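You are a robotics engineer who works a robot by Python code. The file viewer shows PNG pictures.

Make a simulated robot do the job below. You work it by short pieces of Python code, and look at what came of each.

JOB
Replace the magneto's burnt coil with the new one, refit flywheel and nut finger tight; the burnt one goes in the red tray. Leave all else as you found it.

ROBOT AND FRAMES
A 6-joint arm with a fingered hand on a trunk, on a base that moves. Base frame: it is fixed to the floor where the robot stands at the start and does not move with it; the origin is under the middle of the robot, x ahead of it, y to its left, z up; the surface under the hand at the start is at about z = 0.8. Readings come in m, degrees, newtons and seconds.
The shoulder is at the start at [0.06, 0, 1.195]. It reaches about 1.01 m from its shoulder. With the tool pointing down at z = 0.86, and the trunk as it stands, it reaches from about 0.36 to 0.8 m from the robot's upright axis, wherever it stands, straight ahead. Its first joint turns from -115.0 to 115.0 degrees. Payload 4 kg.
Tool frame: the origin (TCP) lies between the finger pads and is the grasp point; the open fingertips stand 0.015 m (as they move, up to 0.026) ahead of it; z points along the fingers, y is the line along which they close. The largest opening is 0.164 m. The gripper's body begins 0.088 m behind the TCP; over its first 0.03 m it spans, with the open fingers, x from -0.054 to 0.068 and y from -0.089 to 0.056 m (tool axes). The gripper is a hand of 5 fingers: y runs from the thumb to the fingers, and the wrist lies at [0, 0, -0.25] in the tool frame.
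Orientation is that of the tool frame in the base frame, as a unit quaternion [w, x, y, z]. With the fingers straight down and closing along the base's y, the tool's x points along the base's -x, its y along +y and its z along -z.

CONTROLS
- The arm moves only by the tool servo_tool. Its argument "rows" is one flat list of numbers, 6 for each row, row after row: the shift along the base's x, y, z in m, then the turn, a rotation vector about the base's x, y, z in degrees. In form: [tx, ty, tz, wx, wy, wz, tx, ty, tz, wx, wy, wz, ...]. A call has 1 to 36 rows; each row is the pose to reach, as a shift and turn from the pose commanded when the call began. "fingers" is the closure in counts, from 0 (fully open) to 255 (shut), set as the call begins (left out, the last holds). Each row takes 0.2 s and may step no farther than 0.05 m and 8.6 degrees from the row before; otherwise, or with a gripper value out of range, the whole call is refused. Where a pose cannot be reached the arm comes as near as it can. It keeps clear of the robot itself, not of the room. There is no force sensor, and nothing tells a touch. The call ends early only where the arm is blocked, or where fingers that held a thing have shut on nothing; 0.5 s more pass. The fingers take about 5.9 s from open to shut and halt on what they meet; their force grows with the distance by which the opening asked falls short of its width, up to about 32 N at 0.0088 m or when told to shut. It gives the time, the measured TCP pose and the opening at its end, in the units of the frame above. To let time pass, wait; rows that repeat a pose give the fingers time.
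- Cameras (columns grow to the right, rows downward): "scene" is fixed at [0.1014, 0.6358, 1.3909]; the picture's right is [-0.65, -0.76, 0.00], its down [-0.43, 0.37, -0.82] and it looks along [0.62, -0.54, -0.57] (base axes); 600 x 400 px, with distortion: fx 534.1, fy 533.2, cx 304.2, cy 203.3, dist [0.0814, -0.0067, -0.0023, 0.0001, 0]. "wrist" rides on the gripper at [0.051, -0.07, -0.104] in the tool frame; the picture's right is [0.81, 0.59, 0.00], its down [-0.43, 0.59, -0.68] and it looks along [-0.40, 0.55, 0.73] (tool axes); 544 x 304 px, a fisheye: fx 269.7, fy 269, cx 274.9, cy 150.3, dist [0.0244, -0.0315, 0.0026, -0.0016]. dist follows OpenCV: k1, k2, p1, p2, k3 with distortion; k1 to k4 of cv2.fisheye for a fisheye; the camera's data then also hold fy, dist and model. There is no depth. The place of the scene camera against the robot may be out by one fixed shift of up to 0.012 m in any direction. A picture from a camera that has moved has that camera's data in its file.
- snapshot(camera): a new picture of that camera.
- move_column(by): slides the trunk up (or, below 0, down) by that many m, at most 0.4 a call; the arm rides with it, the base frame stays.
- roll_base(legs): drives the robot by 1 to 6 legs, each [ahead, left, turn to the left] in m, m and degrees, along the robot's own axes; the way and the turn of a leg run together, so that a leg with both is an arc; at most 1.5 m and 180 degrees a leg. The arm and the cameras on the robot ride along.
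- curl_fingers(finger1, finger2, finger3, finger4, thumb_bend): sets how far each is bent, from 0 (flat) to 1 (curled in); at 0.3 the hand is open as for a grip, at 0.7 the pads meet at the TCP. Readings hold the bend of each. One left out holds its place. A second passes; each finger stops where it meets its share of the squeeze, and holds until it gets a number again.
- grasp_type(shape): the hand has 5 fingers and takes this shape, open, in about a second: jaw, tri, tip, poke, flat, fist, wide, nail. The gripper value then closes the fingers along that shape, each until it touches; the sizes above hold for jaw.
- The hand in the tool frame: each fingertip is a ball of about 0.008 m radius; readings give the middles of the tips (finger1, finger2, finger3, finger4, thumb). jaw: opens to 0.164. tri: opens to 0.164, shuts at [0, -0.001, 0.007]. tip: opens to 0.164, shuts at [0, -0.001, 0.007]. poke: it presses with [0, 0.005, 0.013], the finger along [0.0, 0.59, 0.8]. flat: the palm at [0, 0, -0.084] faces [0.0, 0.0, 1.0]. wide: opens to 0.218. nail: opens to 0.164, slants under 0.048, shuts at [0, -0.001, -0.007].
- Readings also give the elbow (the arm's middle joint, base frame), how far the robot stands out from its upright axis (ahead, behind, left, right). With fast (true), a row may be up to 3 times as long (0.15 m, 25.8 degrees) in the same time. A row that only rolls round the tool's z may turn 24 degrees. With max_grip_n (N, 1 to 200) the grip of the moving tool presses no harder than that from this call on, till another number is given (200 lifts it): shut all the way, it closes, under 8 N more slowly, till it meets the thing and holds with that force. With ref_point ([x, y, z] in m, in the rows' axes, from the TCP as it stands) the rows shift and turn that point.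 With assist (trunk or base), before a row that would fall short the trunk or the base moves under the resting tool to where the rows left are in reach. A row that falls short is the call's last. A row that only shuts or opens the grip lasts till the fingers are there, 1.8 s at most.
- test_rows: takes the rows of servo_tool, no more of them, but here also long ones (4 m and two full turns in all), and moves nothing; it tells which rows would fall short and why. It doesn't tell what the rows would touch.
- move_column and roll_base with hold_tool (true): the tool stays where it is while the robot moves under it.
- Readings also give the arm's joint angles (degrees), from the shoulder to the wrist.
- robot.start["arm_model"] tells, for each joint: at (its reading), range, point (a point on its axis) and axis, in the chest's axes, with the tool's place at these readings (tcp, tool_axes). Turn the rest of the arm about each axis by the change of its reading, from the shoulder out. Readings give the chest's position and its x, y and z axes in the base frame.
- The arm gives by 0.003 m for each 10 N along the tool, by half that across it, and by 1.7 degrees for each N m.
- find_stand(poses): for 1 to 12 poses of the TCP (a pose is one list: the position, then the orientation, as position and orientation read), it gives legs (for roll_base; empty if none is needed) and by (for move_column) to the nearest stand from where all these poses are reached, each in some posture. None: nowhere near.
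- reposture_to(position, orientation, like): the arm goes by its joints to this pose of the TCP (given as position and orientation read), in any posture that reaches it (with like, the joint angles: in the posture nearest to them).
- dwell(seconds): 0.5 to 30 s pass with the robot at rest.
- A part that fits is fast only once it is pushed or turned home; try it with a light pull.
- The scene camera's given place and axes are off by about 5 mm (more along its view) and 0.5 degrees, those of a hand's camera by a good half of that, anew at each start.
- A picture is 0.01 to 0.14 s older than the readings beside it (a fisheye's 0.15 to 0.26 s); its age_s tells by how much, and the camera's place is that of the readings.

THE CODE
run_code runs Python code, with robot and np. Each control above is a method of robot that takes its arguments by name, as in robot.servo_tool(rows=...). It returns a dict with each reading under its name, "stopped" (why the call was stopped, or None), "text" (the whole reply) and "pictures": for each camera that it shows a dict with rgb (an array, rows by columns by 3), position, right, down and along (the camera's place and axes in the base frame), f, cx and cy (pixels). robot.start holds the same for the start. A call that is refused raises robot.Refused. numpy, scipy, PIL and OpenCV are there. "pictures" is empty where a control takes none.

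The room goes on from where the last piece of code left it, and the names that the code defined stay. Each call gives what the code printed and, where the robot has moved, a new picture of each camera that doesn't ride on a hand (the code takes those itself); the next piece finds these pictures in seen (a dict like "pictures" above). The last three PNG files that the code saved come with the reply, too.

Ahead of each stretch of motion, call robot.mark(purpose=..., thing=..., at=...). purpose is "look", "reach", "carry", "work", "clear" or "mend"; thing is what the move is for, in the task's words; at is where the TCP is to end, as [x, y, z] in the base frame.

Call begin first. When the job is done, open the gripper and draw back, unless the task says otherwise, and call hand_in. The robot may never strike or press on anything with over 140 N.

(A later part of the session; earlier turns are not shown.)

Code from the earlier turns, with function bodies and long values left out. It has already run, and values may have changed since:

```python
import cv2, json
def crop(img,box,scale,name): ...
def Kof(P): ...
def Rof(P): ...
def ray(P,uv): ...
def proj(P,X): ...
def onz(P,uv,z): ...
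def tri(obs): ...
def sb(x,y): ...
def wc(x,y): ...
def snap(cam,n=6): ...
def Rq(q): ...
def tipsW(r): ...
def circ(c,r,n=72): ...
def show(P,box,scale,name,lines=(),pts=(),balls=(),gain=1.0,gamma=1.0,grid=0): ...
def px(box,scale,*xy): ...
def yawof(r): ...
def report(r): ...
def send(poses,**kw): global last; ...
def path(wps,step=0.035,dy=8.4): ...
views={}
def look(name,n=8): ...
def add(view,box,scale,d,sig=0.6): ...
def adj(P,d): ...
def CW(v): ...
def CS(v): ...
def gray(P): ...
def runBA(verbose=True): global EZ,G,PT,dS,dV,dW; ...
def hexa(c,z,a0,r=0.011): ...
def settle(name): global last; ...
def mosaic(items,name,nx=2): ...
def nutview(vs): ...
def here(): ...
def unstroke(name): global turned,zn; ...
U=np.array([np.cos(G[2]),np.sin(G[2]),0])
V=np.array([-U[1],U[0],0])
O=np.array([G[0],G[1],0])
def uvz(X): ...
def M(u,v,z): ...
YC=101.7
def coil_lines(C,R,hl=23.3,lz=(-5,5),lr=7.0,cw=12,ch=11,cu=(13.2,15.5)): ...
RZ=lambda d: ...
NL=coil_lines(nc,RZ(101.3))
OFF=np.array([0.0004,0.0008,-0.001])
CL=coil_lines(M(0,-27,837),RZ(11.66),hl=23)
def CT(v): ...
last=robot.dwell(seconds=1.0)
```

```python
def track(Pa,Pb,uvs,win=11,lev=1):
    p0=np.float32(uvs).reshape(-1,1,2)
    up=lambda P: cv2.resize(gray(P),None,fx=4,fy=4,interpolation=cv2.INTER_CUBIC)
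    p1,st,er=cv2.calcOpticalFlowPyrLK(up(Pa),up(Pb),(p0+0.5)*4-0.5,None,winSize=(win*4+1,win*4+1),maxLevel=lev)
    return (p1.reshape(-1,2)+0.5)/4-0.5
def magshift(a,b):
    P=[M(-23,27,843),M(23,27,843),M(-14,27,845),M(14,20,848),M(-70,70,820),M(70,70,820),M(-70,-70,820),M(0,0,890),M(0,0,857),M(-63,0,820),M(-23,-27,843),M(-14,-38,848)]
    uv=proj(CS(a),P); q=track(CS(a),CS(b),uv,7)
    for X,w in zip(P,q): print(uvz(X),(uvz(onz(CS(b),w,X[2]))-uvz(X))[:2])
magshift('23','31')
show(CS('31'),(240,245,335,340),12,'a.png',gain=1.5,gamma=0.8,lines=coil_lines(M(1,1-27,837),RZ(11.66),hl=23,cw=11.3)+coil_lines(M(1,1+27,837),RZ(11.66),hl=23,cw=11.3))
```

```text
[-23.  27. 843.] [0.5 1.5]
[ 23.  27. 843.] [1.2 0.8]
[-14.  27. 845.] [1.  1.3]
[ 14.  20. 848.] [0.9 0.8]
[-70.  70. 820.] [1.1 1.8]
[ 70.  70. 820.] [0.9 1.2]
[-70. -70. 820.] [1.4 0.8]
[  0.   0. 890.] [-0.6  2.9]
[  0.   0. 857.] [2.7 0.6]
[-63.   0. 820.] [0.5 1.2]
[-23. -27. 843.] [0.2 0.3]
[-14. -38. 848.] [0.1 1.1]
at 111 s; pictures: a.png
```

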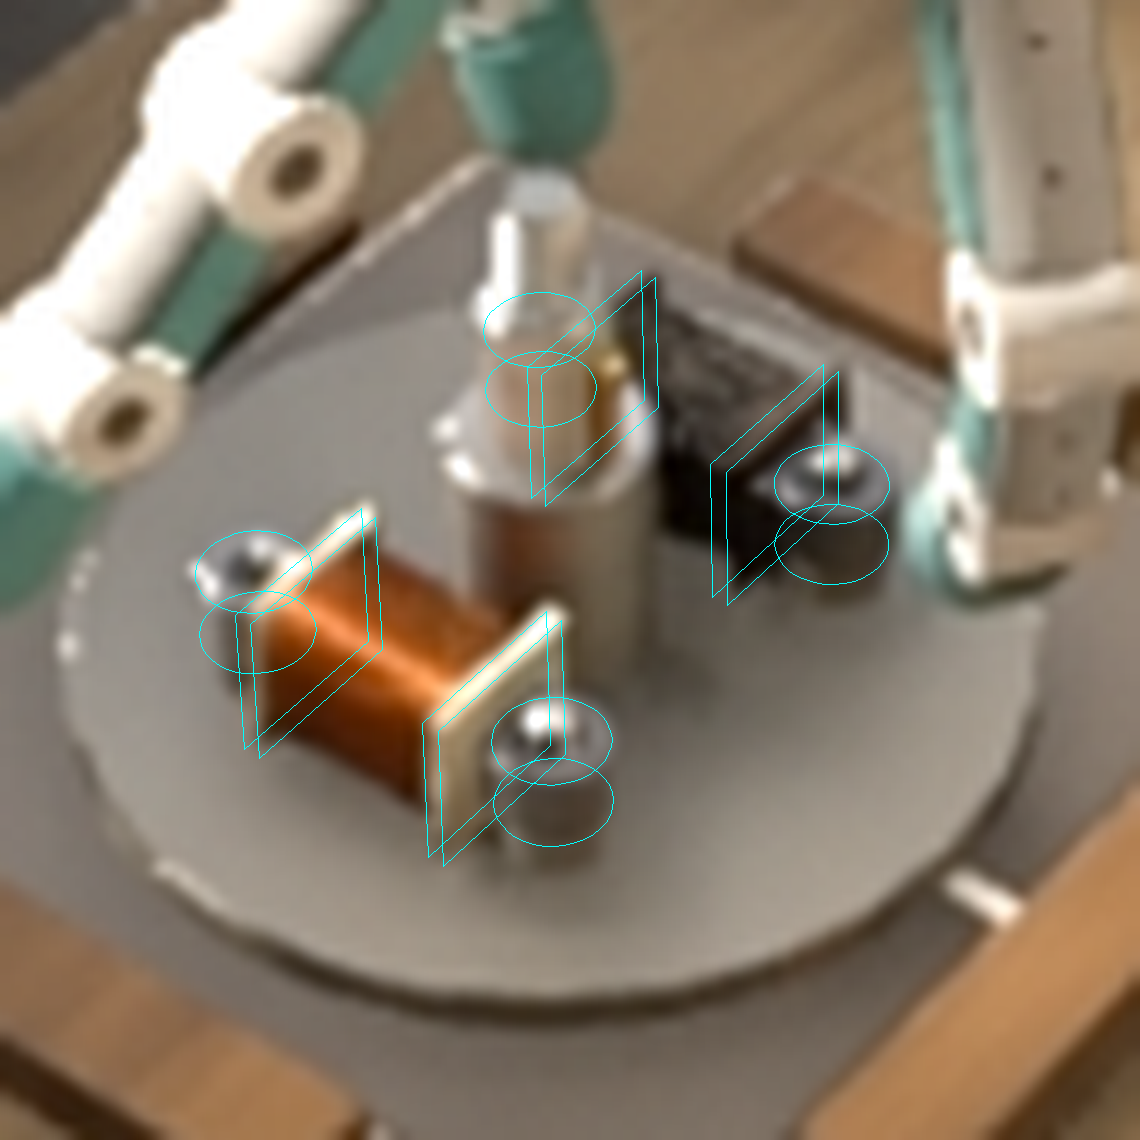

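```python
O0=O.copy(); O=O0+U*0.0008+V*0.0010
CL=coil_lines(M(0,-27,837),RZ(11.66),hl=23,cw=11.5)
robot.mark(purpose='reach',thing='burnt coil',at=[float(x) for x in M(-5.5,-27,843)])
r=send(path([(*(M(-5.5,-26.8,866)+OFF),YC,0.01),(*(M(-5.5,-26.8,842)+OFF),YC,0.008)]),fingers=128)
settle('32')
show(CT('32'),(130,0,390,210),5,'b.png',gain=1.3,gamma=0.8,balls=np.array(last['fingertips']),lines=coil_lines(np.array([0,-0.005,0.006]),RZ(90),hl=23,cw=11.5))
```

```text
t 112.3 stop None pos [0.5551, 0.2538, 0.8425] d(mm) [-1.3 -1.2  1.5] yaw 101.7 dyaw -0.0 tilt [0. 0.] w 0.0806 j7 -164.9
t 112.8 stop None pos [0.5552, 0.2538, 0.8427] d(mm) [-1.2 -1.2  1.7] yaw 101.7 dyaw -0.09 tilt [0.07 0.09] w 0.0806 j7 -164.9
[0.0278, 0.0397, 0.0064] [-0.0281, 0.04, 0.0075] [-0.0001, -0.0486, 0.0068]
at 113 s; pictures: scene, b.png
```

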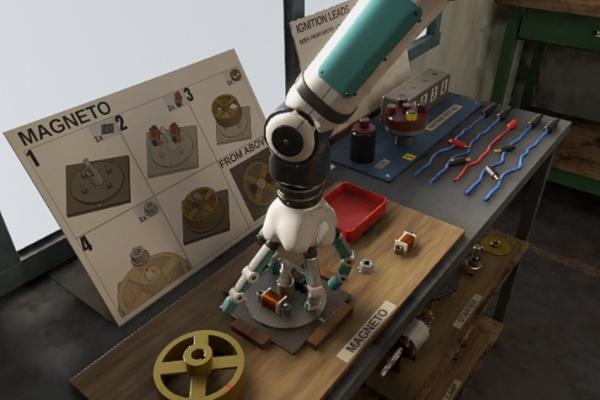

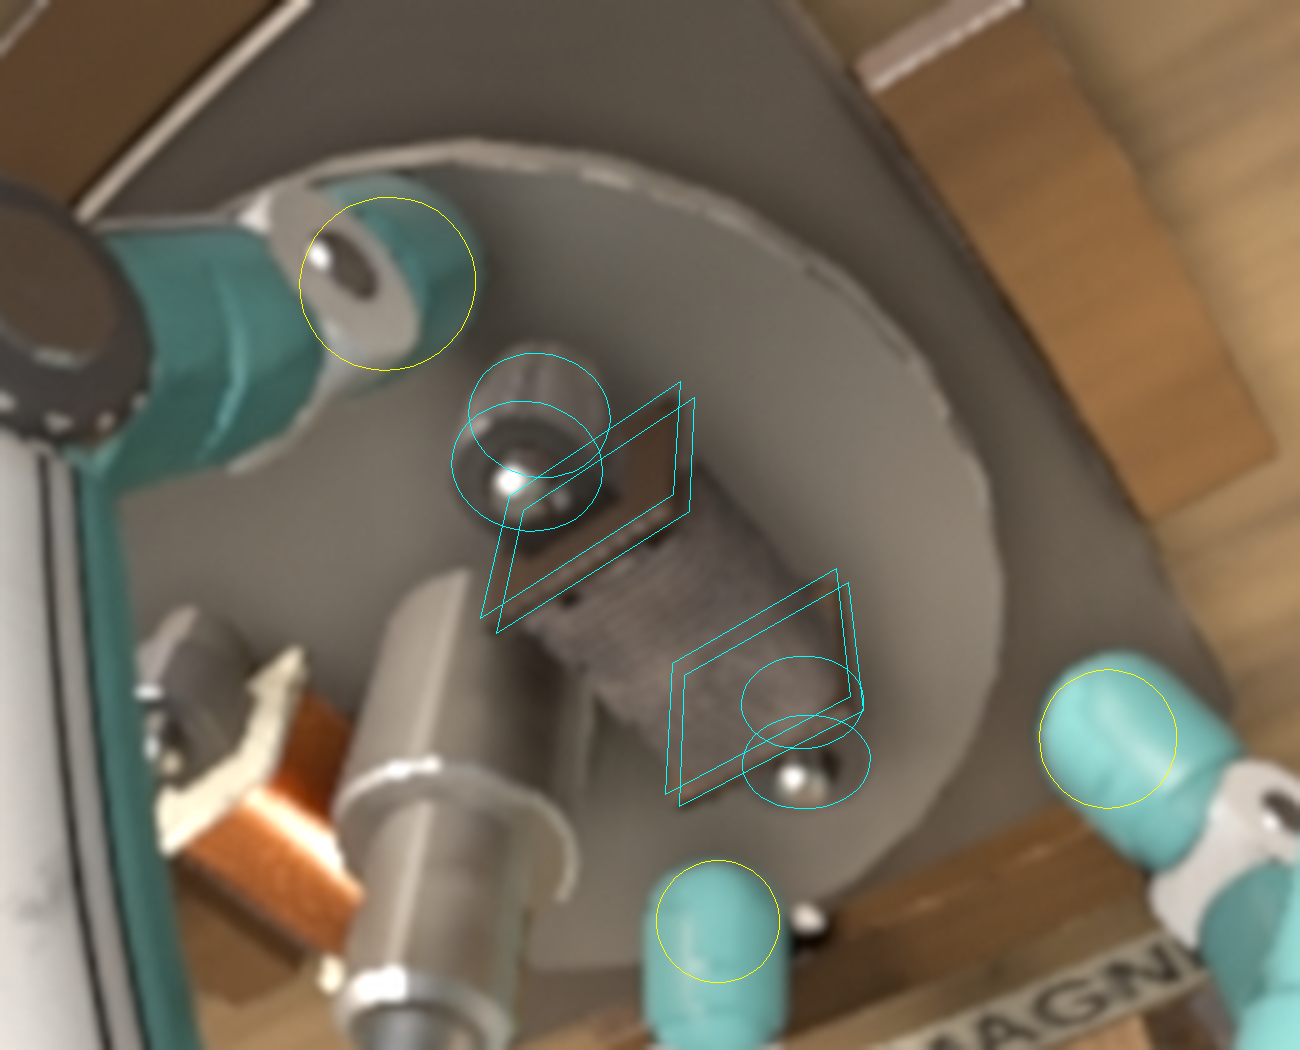

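```python
r=send([here()],fingers=255,max_grip_n=12); print(last['bend'],last['fingertips'])
last=robot.dwell(seconds=0.7); report(last); print(last['bend'],last['fingertips'])
settle('33'); print(last['bend'])
show(CT('33'),(130,0,390,210),5,'b.png',gain=1.3,gamma=0.8,balls=np.array(last['fingertips']),lines=coil_lines(np.array([0,-0.005,0.006]),RZ(90),hl=23,cw=11.5))
```

```text
t 115.5 stop None pos [0.557, 0.2533, 0.8423] d(mm) [ 0.6 -1.7  1.3] yaw 101.7 dyaw -0.09 tilt [0.07 0.09] w 0.0471 j7 -164.9
[0.16, 0.64, 0.64, 0.13, 0.54] [[0.1011, -0.033, -0.0002], [0.0132, 0.0169, 0.0068], [-0.0134, 0.0165, 0.0057], [-0.1047, -0.0341, -0.0046], [-0.0001, -0.0405, 0.0058]]
t 116.2 stop None pos [0.5569, 0.2533, 0.8426] d(mm) [ 0.5 -1.7  1.6] yaw 101.7 dyaw -0.09 tilt [0.07 0.09] w 0.047 j7 -164.8
[0.18, 0.64, 0.64, 0.22, 0.54] [[0.0988, -0.0314, -0.0006], [0.0132, 0.0169, 0.0068], [-0.013, 0.0159, 0.0067], [-0.0947, -0.0315, 0.0039], [-0.0001, -0.0405, 0.0058]]
t 116.7 stop None pos [0.5569, 0.2533, 0.8426] d(mm) [ 0.5 -1.7  1.6] yaw 101.7 dyaw -0.09 tilt [0. 0.] w 0.047 j7 -164.9
[0.0132, 0.0169, 0.0068] [-0.013, 0.0159, 0.0067] [-0.0001, -0.0405, 0.0058]
[0.23, 0.64, 0.64, 0.26, 0.54]
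at 117 s; pictures: scene, b.png
```

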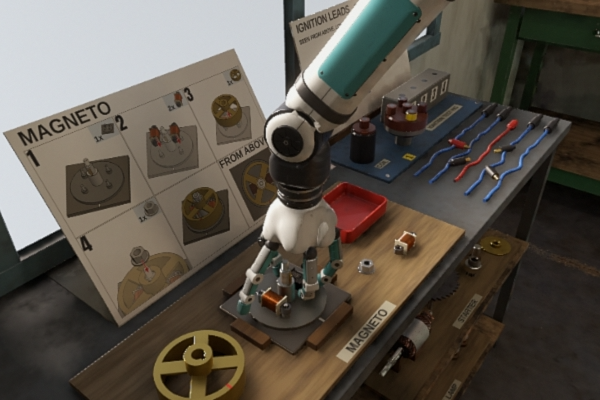

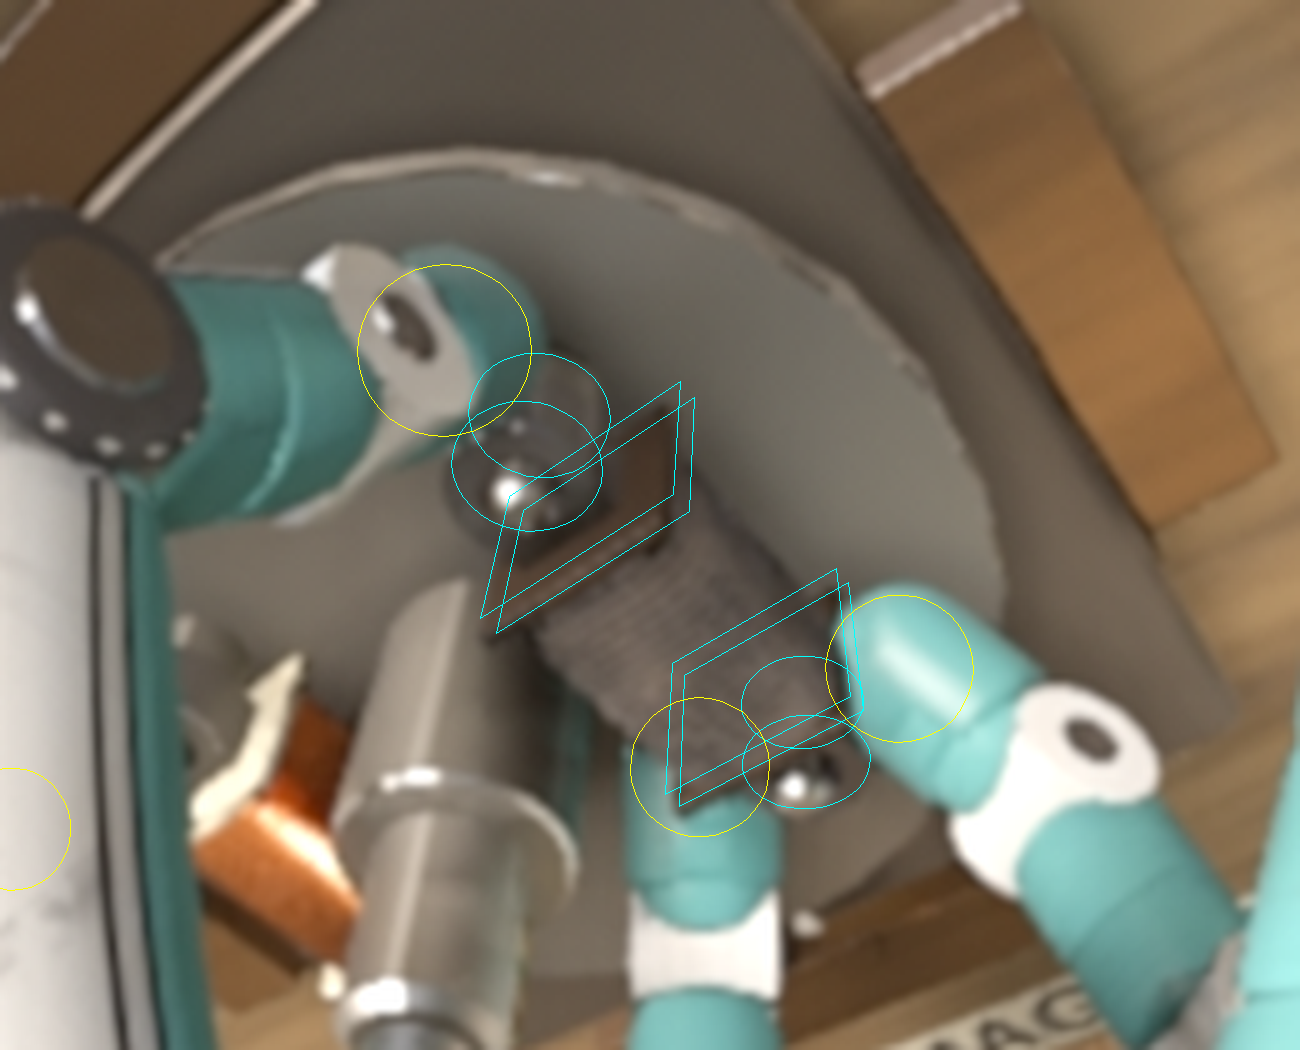

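```python
robot.mark(purpose='work',thing='burnt coil',at=[float(x) for x in M(-5,-27,868)])
r=send([(*(M(-5,-27,z)+OFF),YC) for z in (842.3,843)],fingers=196,max_grip_n=26); print(last['bend'],last['fingertips'])
```

```text
t 117.4 stop None pos [0.5568, 0.2533, 0.8413] d(mm) [-0.1 -1.6 -0.7] yaw 101.7 dyaw -0.09 tilt [0. 0.] w 0.0465 j7 -164.8
[0.26, 0.65, 0.64, 0.27, 0.54] [[0.0897, -0.0296, 0.0041], [0.0114, 0.0166, 0.0054], [-0.0129, 0.0154, 0.0062], [-0.0904, -0.0289, 0.0045], [-0.0006, -0.0391, 0.0051]]
at 117 s; pictures: scene
```

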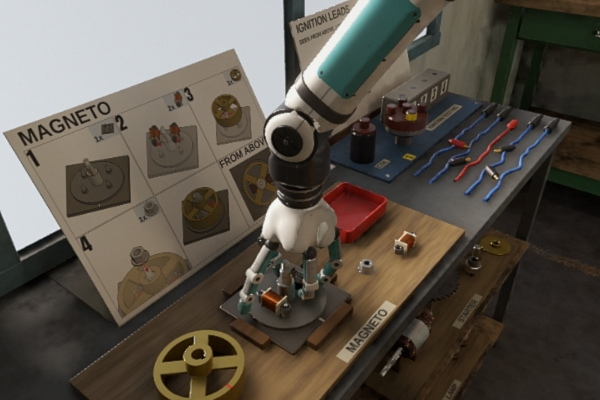

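```python
r=send([(*(M(-4.8,-27,z)+OFF),YC) for z in (845,847,849,851)]); print(last['bend'],last['fingertips'])
settle('34'); print(last['bend'])
show(CT('34'),(130,0,390,210),5,'b.png',gain=1.3,gamma=0.8,lines=coil_lines(np.array([0,-0.004,0.006]),RZ(90),hl=23,cw=11.5))
show(CS('34'),(215,220,360,360),8,'a.png',gain=1.5,gamma=0.8,pts=[PT[k] for k in ('shaft','pBL','pFR')],lines=CL[2:4]+CL[6:])
```

```text
t 118.5 stop None pos [0.5575, 0.253, 0.8511] d(mm) [ 0.4 -1.9  1.1] yaw 101.7 dyaw -0.25 tilt [0.07 0.09] w 0.0465 j7 -164.7
[0.27, 0.65, 0.64, 0.27, 0.54] [[0.0892, -0.0288, 0.0048], [0.0114, 0.0166, 0.0054], [-0.0129, 0.0154, 0.0062], [-0.0884, -0.0288, 0.0049], [-0.0006, -0.0391, 0.0051]]
t 119.0 stop None pos [0.5576, 0.253, 0.8511] d(mm) [ 0.5 -1.9  1.1] yaw 101.7 dyaw -0.25 tilt [0.07 0.09] w 0.0465 j7 -164.7
[0.0114, 0.0166, 0.0054] [-0.0129, 0.0154, 0.0062] [-0.0006, -0.0391, 0.0051]
[0.27, 0.65, 0.64, 0.27, 0.54]
at 119 s; pictures: scene, b.png, a.png
```

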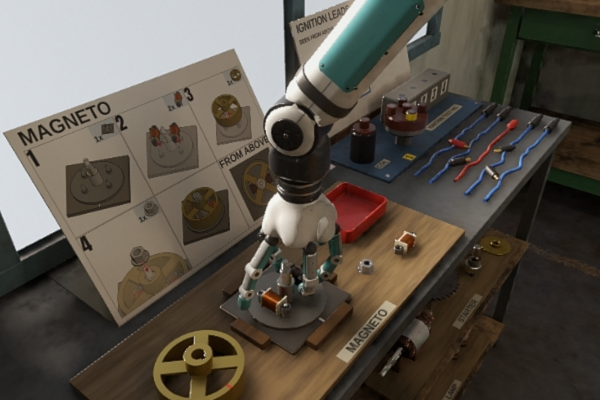

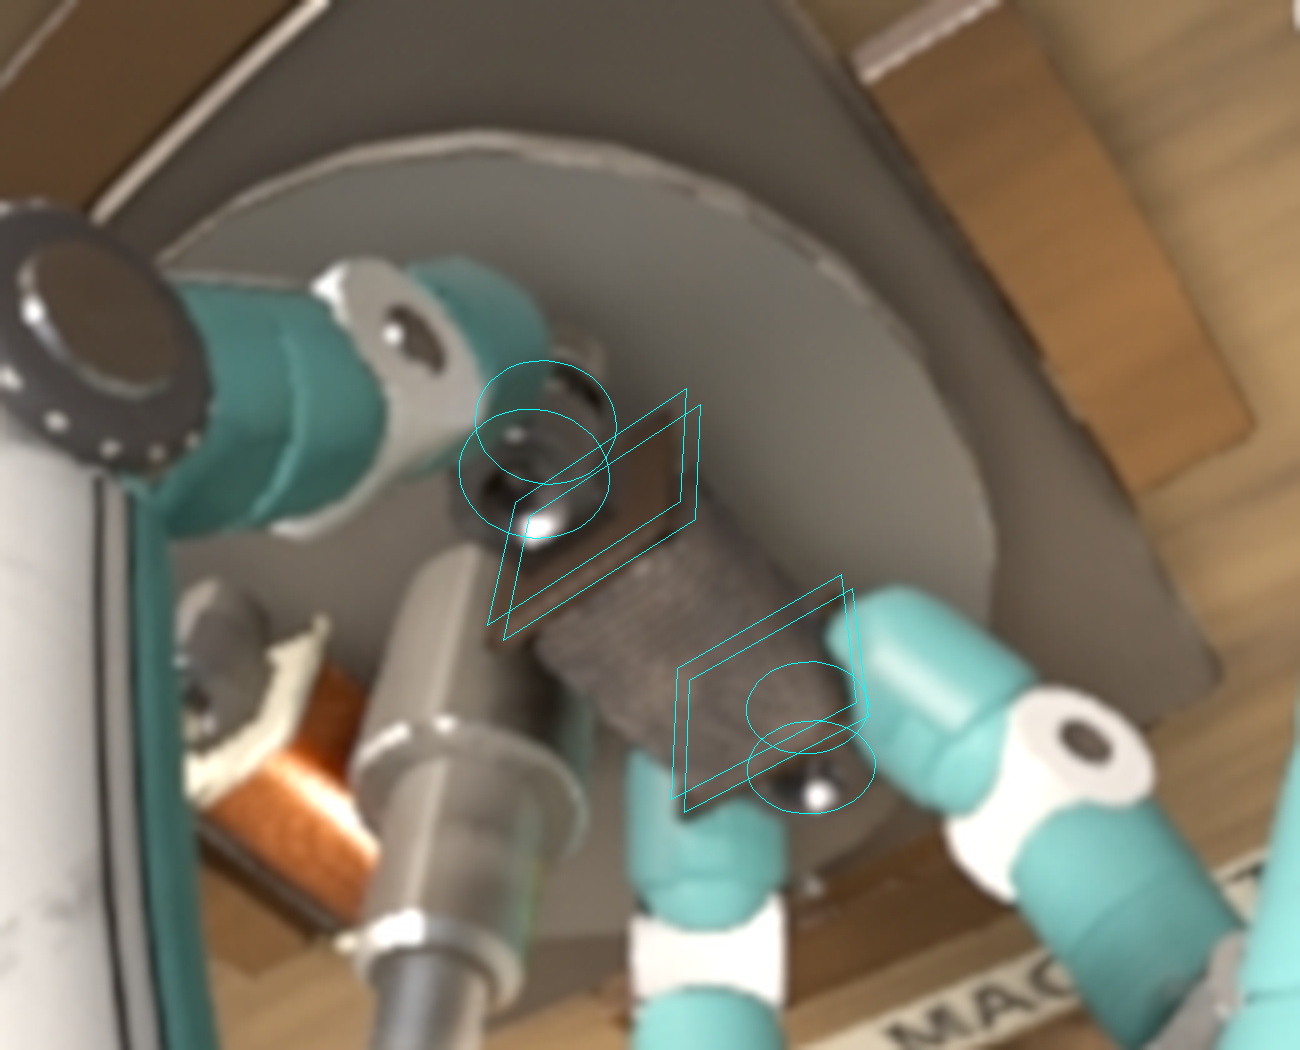

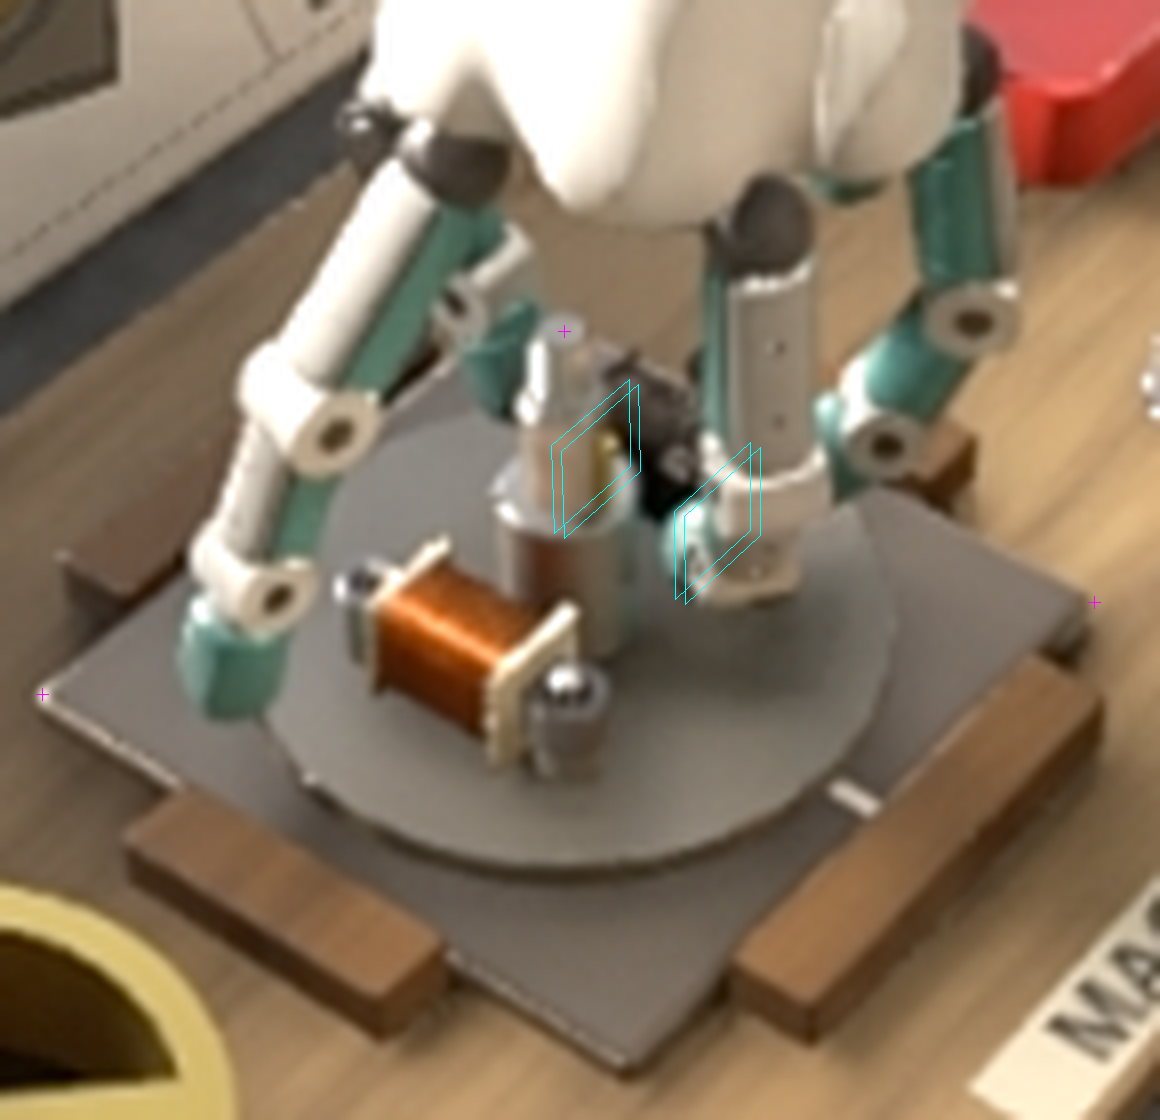

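```python
r=send([(*(M(-4.8,-27,z)+OFF),YC) for z in (854,858,862)])
settle('35'); print(last['bend'])
show(CT('35'),(130,0,390,210),5,'b.png',gain=1.3,gamma=0.8,lines=coil_lines(np.array([-0.0008,-0.004,0.0055]),RZ(90),hl=23,cw=11.5))
def rrect(c,a,b,rad,z,ang):
    P=[]
    for k,(sx,sy) in enumerate([(1,1),(-1,1),(-1,-1),(1,-1)]):
        for t in np.radians(np.linspace(0,90,6)+90*k): P.append([sx*(a-rad)+rad*np.cos(t),sy*(b-rad)+rad*np.sin(t),0])
    P.append(P[0]); return RZ(ang).apply(P)+[c[0],c[1],z]
for n,a,b in [('tray c1',sb(527,212),wc(566,401)),('tray c2',sb(742,308),wc(672,302)),('tray c3',sb(934,146),wc(470,158)),('tray c4',sb(724,62),wc(385,285))]:
    print(n,tri([(CS('0'),a),(CW('0'),b)]))
TC=[0.6485,0.0635]
TL=[rrect(TC,0.048,0.063,0.010,0.843,11.3),rrect(TC,0.048,0.063,0.010,0.812,11.3)]
mosaic([((CS('0'),(295,172,395,250),7),dict(gain=1.6,lines=TL)),((CW('0'),(145,50,280,170),5),dict(gain=1.3,lines=TL)),((CW('16'),(0,0,185,140),3.7),dict(gain=1.1,lines=TL)),((CW('17'),(0,0,185,140),3.7),dict(gain=1.1,lines=TL))],'a.png')
```

```text
t 120.0 stop None pos [0.5569, 0.2538, 0.863] d(mm) [-0.2 -1.1  2. ] yaw 101.7 dyaw 0.07 tilt [0.14 0.18] w 0.0458 j7 -164.9
t 120.5 stop None pos [0.5569, 0.2538, 0.863] d(mm) [-0.2 -1.1  2. ] yaw 101.7 dyaw 0.07 tilt [0.14 0.18] w 0.0455 j7 -164.9
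[0.0114, 0.0166, 0.0054] [-0.011, 0.0182, 0.0075] [0.0002, -0.0373, 0.0051]
[0.27, 0.64, 0.63, 0.27, 0.54]
tray c1 (array([0.6819, 0.134 , 0.8412]), [array([0.1, 0.2]), array([-0.1,  0.2])])
tray c2 (array([0.5928, 0.1153, 0.8401]), [array([0.7, 0.7]), array([-0.7,  1.1])])
tray c3 (array([ 0.6158, -0.004 ,  0.8409]), [array([0.4, 0.4]), array([-0.5,  0.8])])
tray c4 (array([0.7043, 0.0151, 0.842 ]), [array([0.5, 0.7]), array([-0.7,  1. ])])
at 121 s; pictures: scene, b.png, a.png
```

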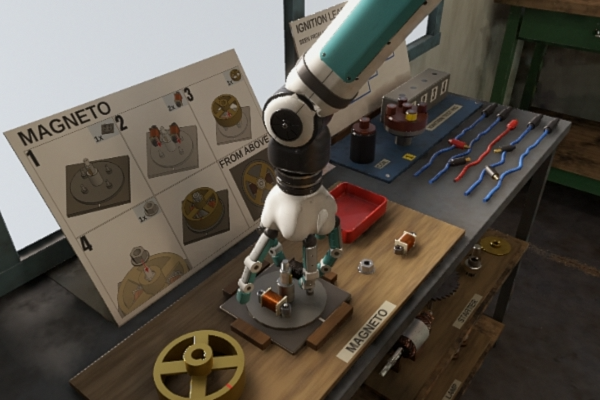

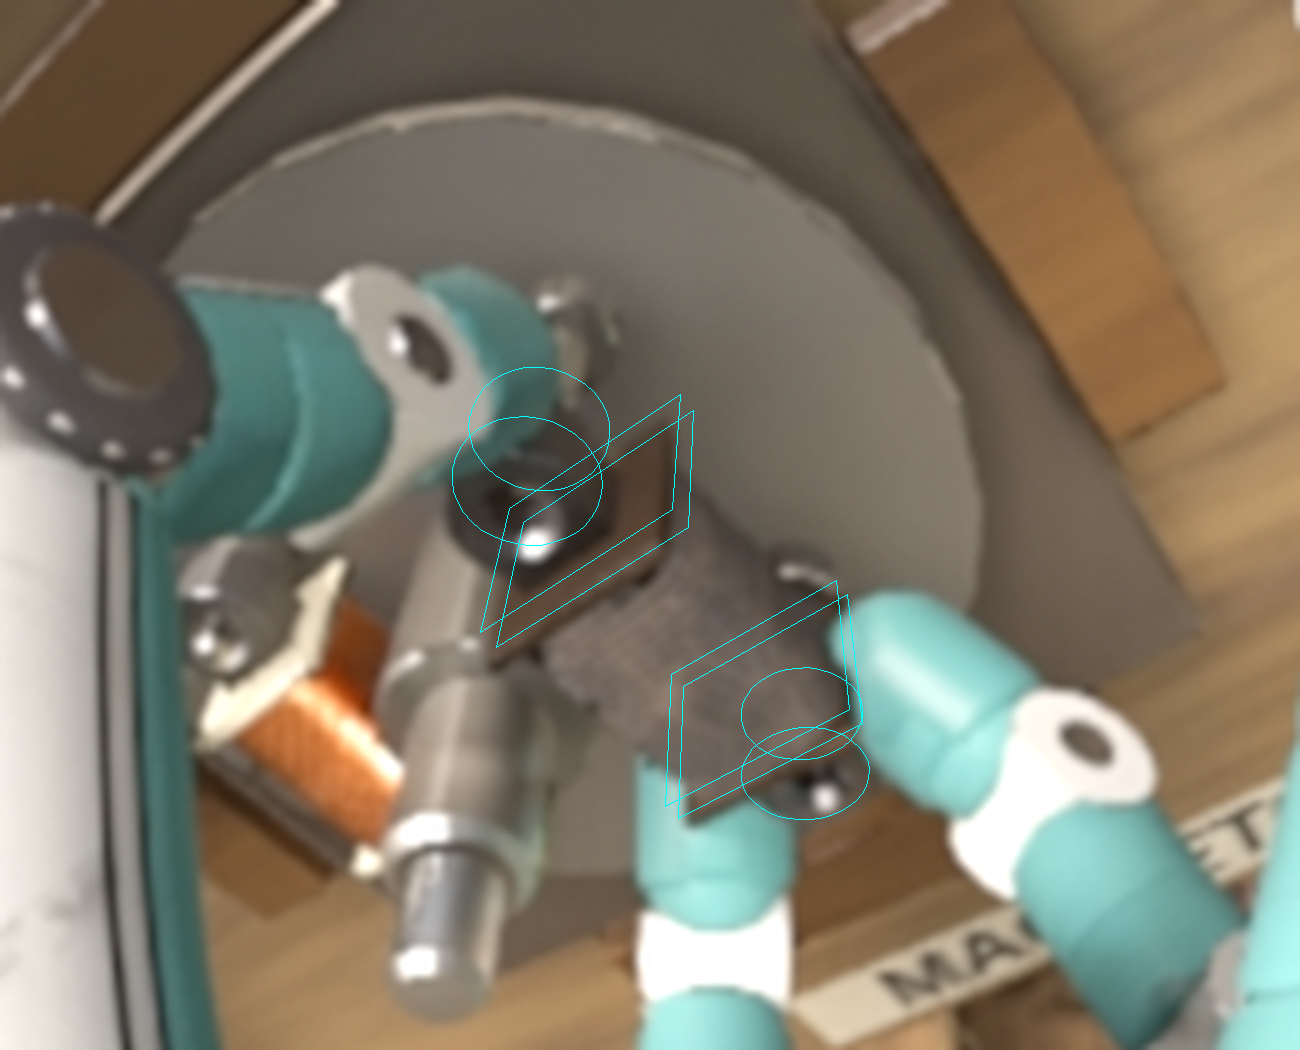

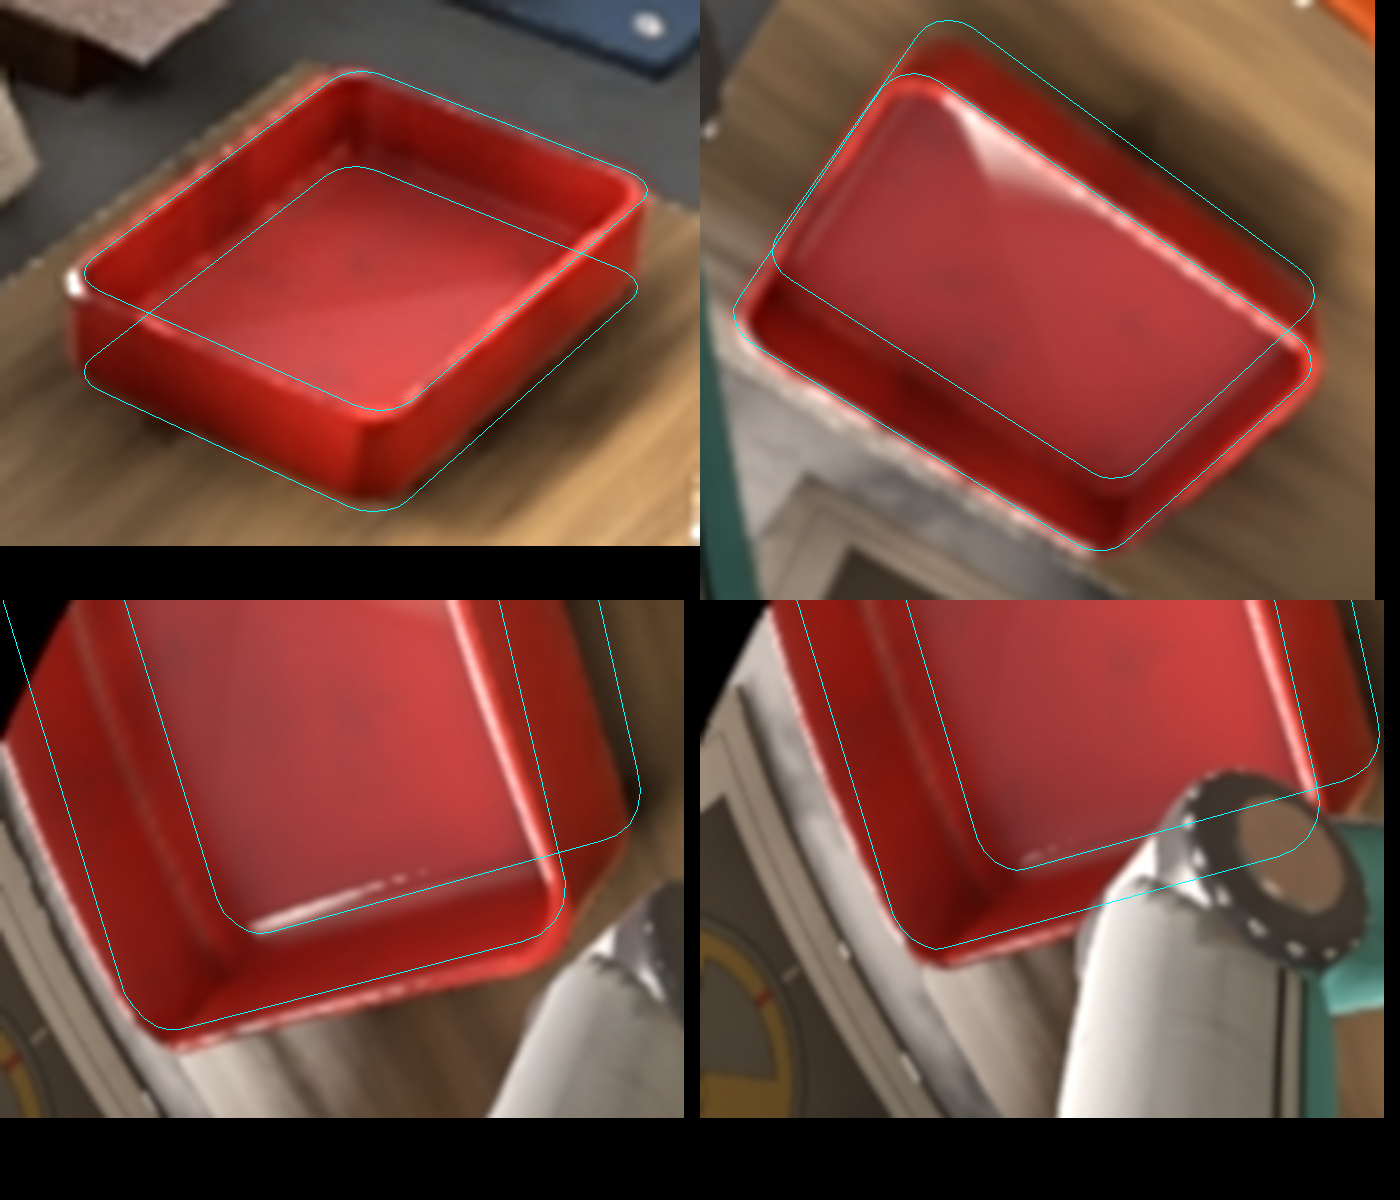

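```python
sa=lambda x,y:(x/4-0.5,y/4+40-0.5)
br=tri([(CS('0'),sa(1203,622)),(CW('0'),wc(418,362)),(CW('1'),wc(513,447))]); print(br)
bl=tri([(CS('0'),sa(478,1145)),(CW('0'),wc(832,588)),(CW('22'),wc(586,412)),(CW('21'),wc(533,510))]); print(bl)
q=tri([(CS('0'),sa(917,516)),(CW('1'),wc(573,617))]); print(q)
n=np.cross(bl[0]-br[0],q[0]-br[0]); n/=np.linalg.norm(n); print(n)
TC=np.array([0.649,0.0665,0])
tp=TC+V*0.007+[0,0,0.834]
f4=tp+RZ(11.3-18).apply([0.118,0,0.0106]); print(f4,(f4-br[0])@n)
for uv in [(283,153),(316,181),(336,165)]: print(onz(CS('0'),uv,0.82))
```

```text
(array([0.7644, 0.0743, 0.807 ]), [array([0.2, 1. ]), array([-0.1,  0.4]), array([-0.3,  0.9])])
(array([0.6825, 0.4826, 0.8041]), [array([0.3, 1. ]), array([ 0. , -0.2]), array([0.6, 0.9]), array([-1.4,  0.5])])
(array([1.0988, 0.0054, 0.7259]), [array([  5.5, -12. ]), array([ 7.5, -8.8])])
[-0.2465 -0.0564 -0.9675]
[0.7648 0.0596 0.8446] -0.03558689834030513
[0.9009 0.007  0.82  ]
[0.7701 0.0289 0.82  ]
[ 0.7891 -0.0438  0.82  ]
at 121 s; pictures: none, as the robot has not moved
```

```python
q=tri([(CS('0'),sa(1075,428)),(CW('1'),wc(573,617))]); print(q)
n=np.cross(bl[0]-br[0],q[0]-br[0]); n/=np.linalg.norm(n); print(n)
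print(f4,(f4-br[0])@n, (f4-br[0])@V)
```

```text
(array([0.8125, 0.1107, 0.908 ]), [array([-0. ,  0.5]), array([-0.2,  0.6])])
[ 0.8644  0.17   -0.4731]
[0.7648 0.0596 0.8446] -0.01996707943239143 -0.014430527022449088
at 121 s; pictures: none, as the robot has not moved
```

```python
tp=TC+V*0.006-U*0.003
robot.mark(purpose='carry',thing='burnt coil',at=[float(tp[0]),float(tp[1]),0.833])
r=send(path([(*(M(-4.8,-31,890)+OFF),YC,0.015),(*(M(-2,-50,915)+OFF),YC-8,0.02),(*(tp+V*0.025+[0,0,0.905]+OFF),20),(*(tp+[0,0,0.885]+OFF),11.6),(*(tp+[0,0,0.858]+OFF),11.3,0.014)]),max_grip_n=12)
settle('36'); print(last['bend'])
show(CW('36'),(0,0,544,304),2.5,'b.png',gain=1.2)
show(CS('36'),(240,130,440,330),6,'a.png',gain=1.5,gamma=0.8)
```

```text
t 124.1 stop None pos [0.6455, 0.0712, 0.8576] d(mm) [ 0.3 -1.4  0.6] yaw 11.3 dyaw 0.06 tilt [ 0.02 -0.23] w 0.0444 j7 -94.1
t 124.6 stop None pos [0.6456, 0.0713, 0.8575] d(mm) [ 0.4 -1.3  0.5] yaw 11.3 dyaw 0.06 tilt [ 0.02 -0.23] w 0.0444 j7 -94.1
[0.0123, 0.018, 0.0071] [-0.0139, 0.0191, 0.0065] [-0.0006, -0.038, 0.0064]
[0.28, 0.63, 0.63, 0.27, 0.55]
at 125 s; pictures: scene, b.png, a.png
```

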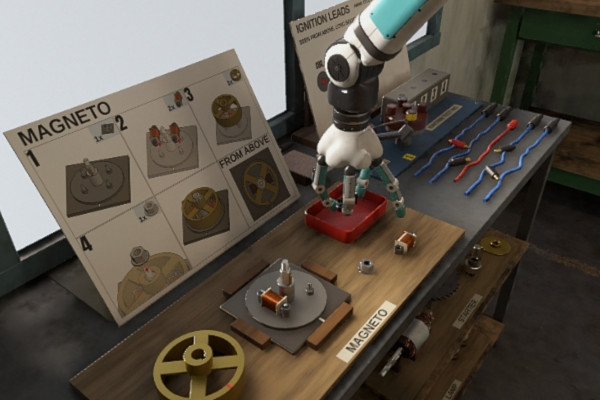

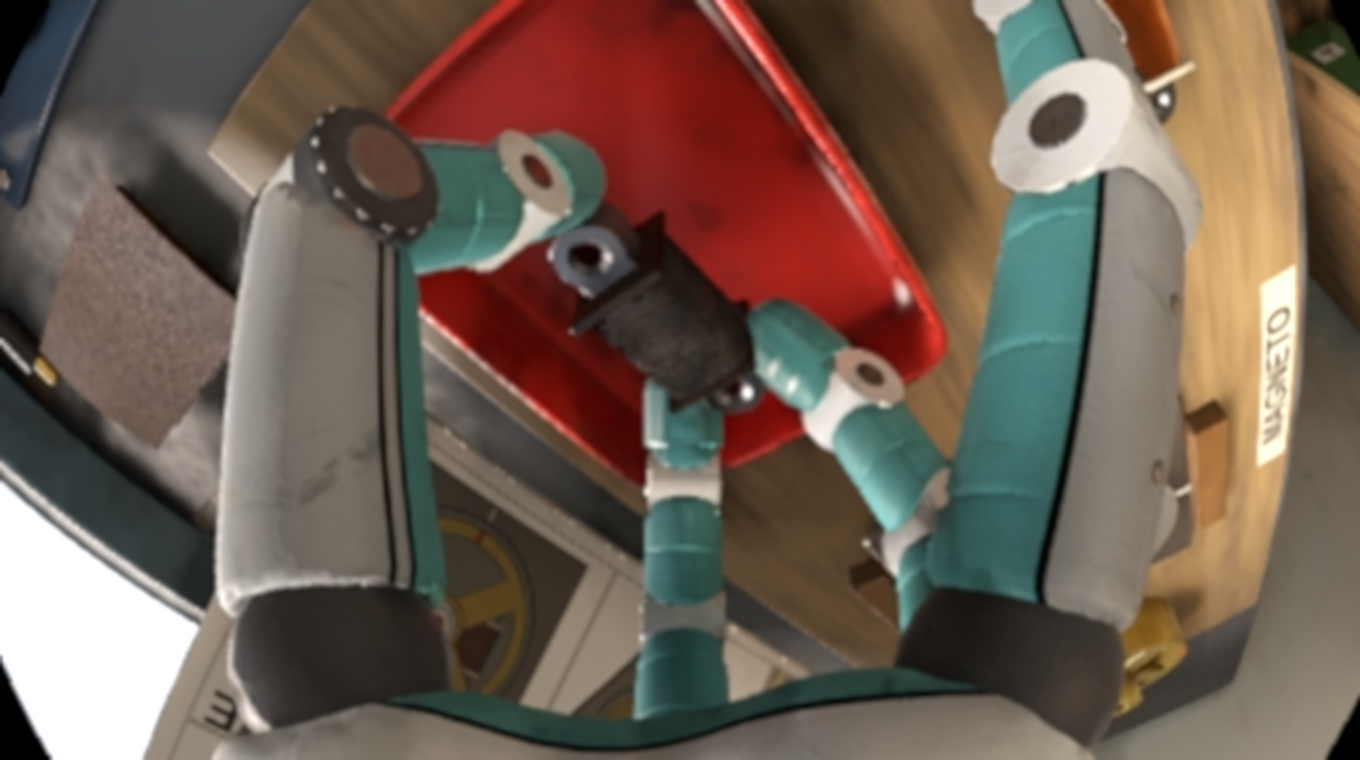

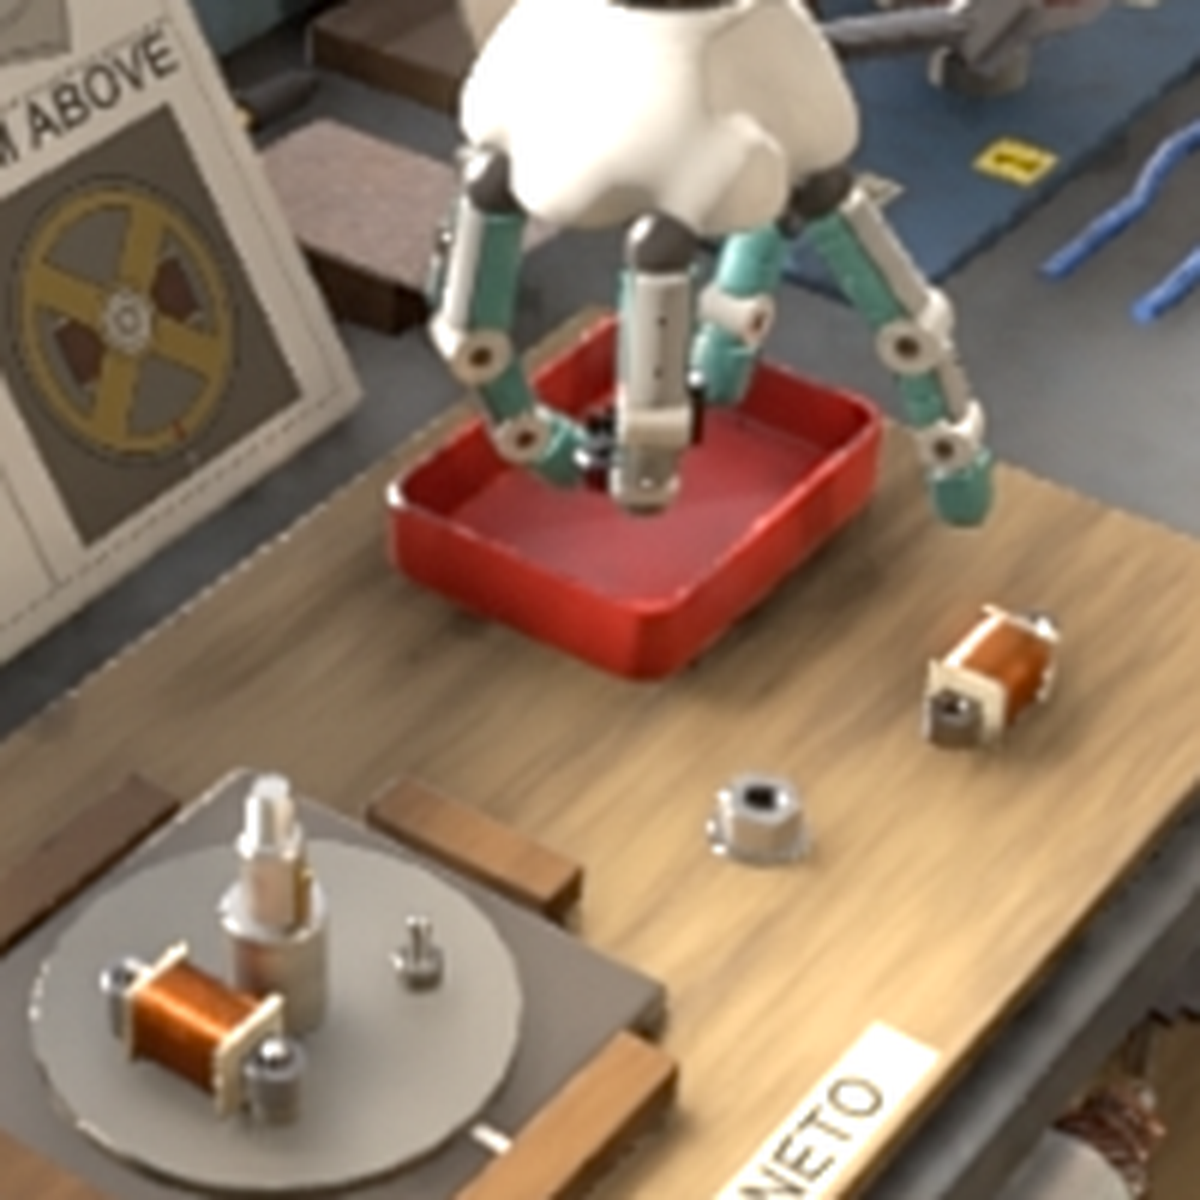

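```python
r=send(path([(*(tp+[0,0,0.840]+OFF),11.3,0.009),(*(tp+[0,0,0.8328]+OFF),11.3,0.004)]))
robot.mark(purpose='clear',thing='burnt coil',at=[float(tp[0]),float(tp[1]),0.875])
r=send([here()],fingers=165); print(last['bend'],last['fingertips'])
r=send(path([(*(tp+[0,0,0.872]+OFF),11.3,0.013)])); print(last['bend'],last['fingertips'])
settle('37'); print(last['bend'])
show(CW('37'),(0,0,544,304),2.5,'b.png',gain=1.2)
show(CS('37'),(290,150,430,280),8,'a.png',gain=1.5,gamma=0.8,lines=[rrect(TC,0.0485,0.065,0.010,0.842,11.3)]+NL)
```

```text
t 125.6 stop None pos [0.6456, 0.0715, 0.833] d(mm) [ 0.4 -1.1  1.2] yaw 11.3 dyaw 0.06 tilt [ 0.02 -0.23] w 0.0444 j7 -94.1
t 127.1 stop None pos [0.6457, 0.0716, 0.8329] d(mm) [ 0.5 -1.   1.1] yaw 11.3 dyaw 0.06 tilt [ 0.02 -0.23] w 0.0649 j7 -94.1
[0.02, 0.56, 0.56, 0.03, 0.53] [[0.112, -0.0355, -0.0096], [0.0222, 0.0295, 0.0059], [-0.0221, 0.0299, 0.0062], [-0.1115, -0.0357, -0.0087], [-0.0006, -0.0421, 0.0068]]
t 128.5 stop None pos [0.6431, 0.0724, 0.8721] d(mm) [-2.1 -0.2  1.1] yaw 11.3 dyaw 0.06 tilt [ 0.02 -0.23] w 0.0595 j7 -94.1
[0.0, 0.56, 0.56, 0.0, 0.56] [[0.1135, -0.0372, -0.01], [0.0222, 0.0295, 0.0059], [-0.0221, 0.0299, 0.0062], [-0.1122, -0.0358, -0.011], [0.0005, -0.0375, 0.0071]]
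t 129.0 stop None pos [0.6432, 0.0725, 0.8721] d(mm) [-2.  -0.1  1.1] yaw 11.3 dyaw 0.06 tilt [ 0.02 -0.23] w 0.0595 j7 -94.1
[0.0222, 0.0295, 0.0059] [-0.0221, 0.0299, 0.0062] [0.0005, -0.0375, 0.0071]
[0.0, 0.56, 0.56, 0.0, 0.56]
at 129 s; pictures: scene, b.png, a.png
```

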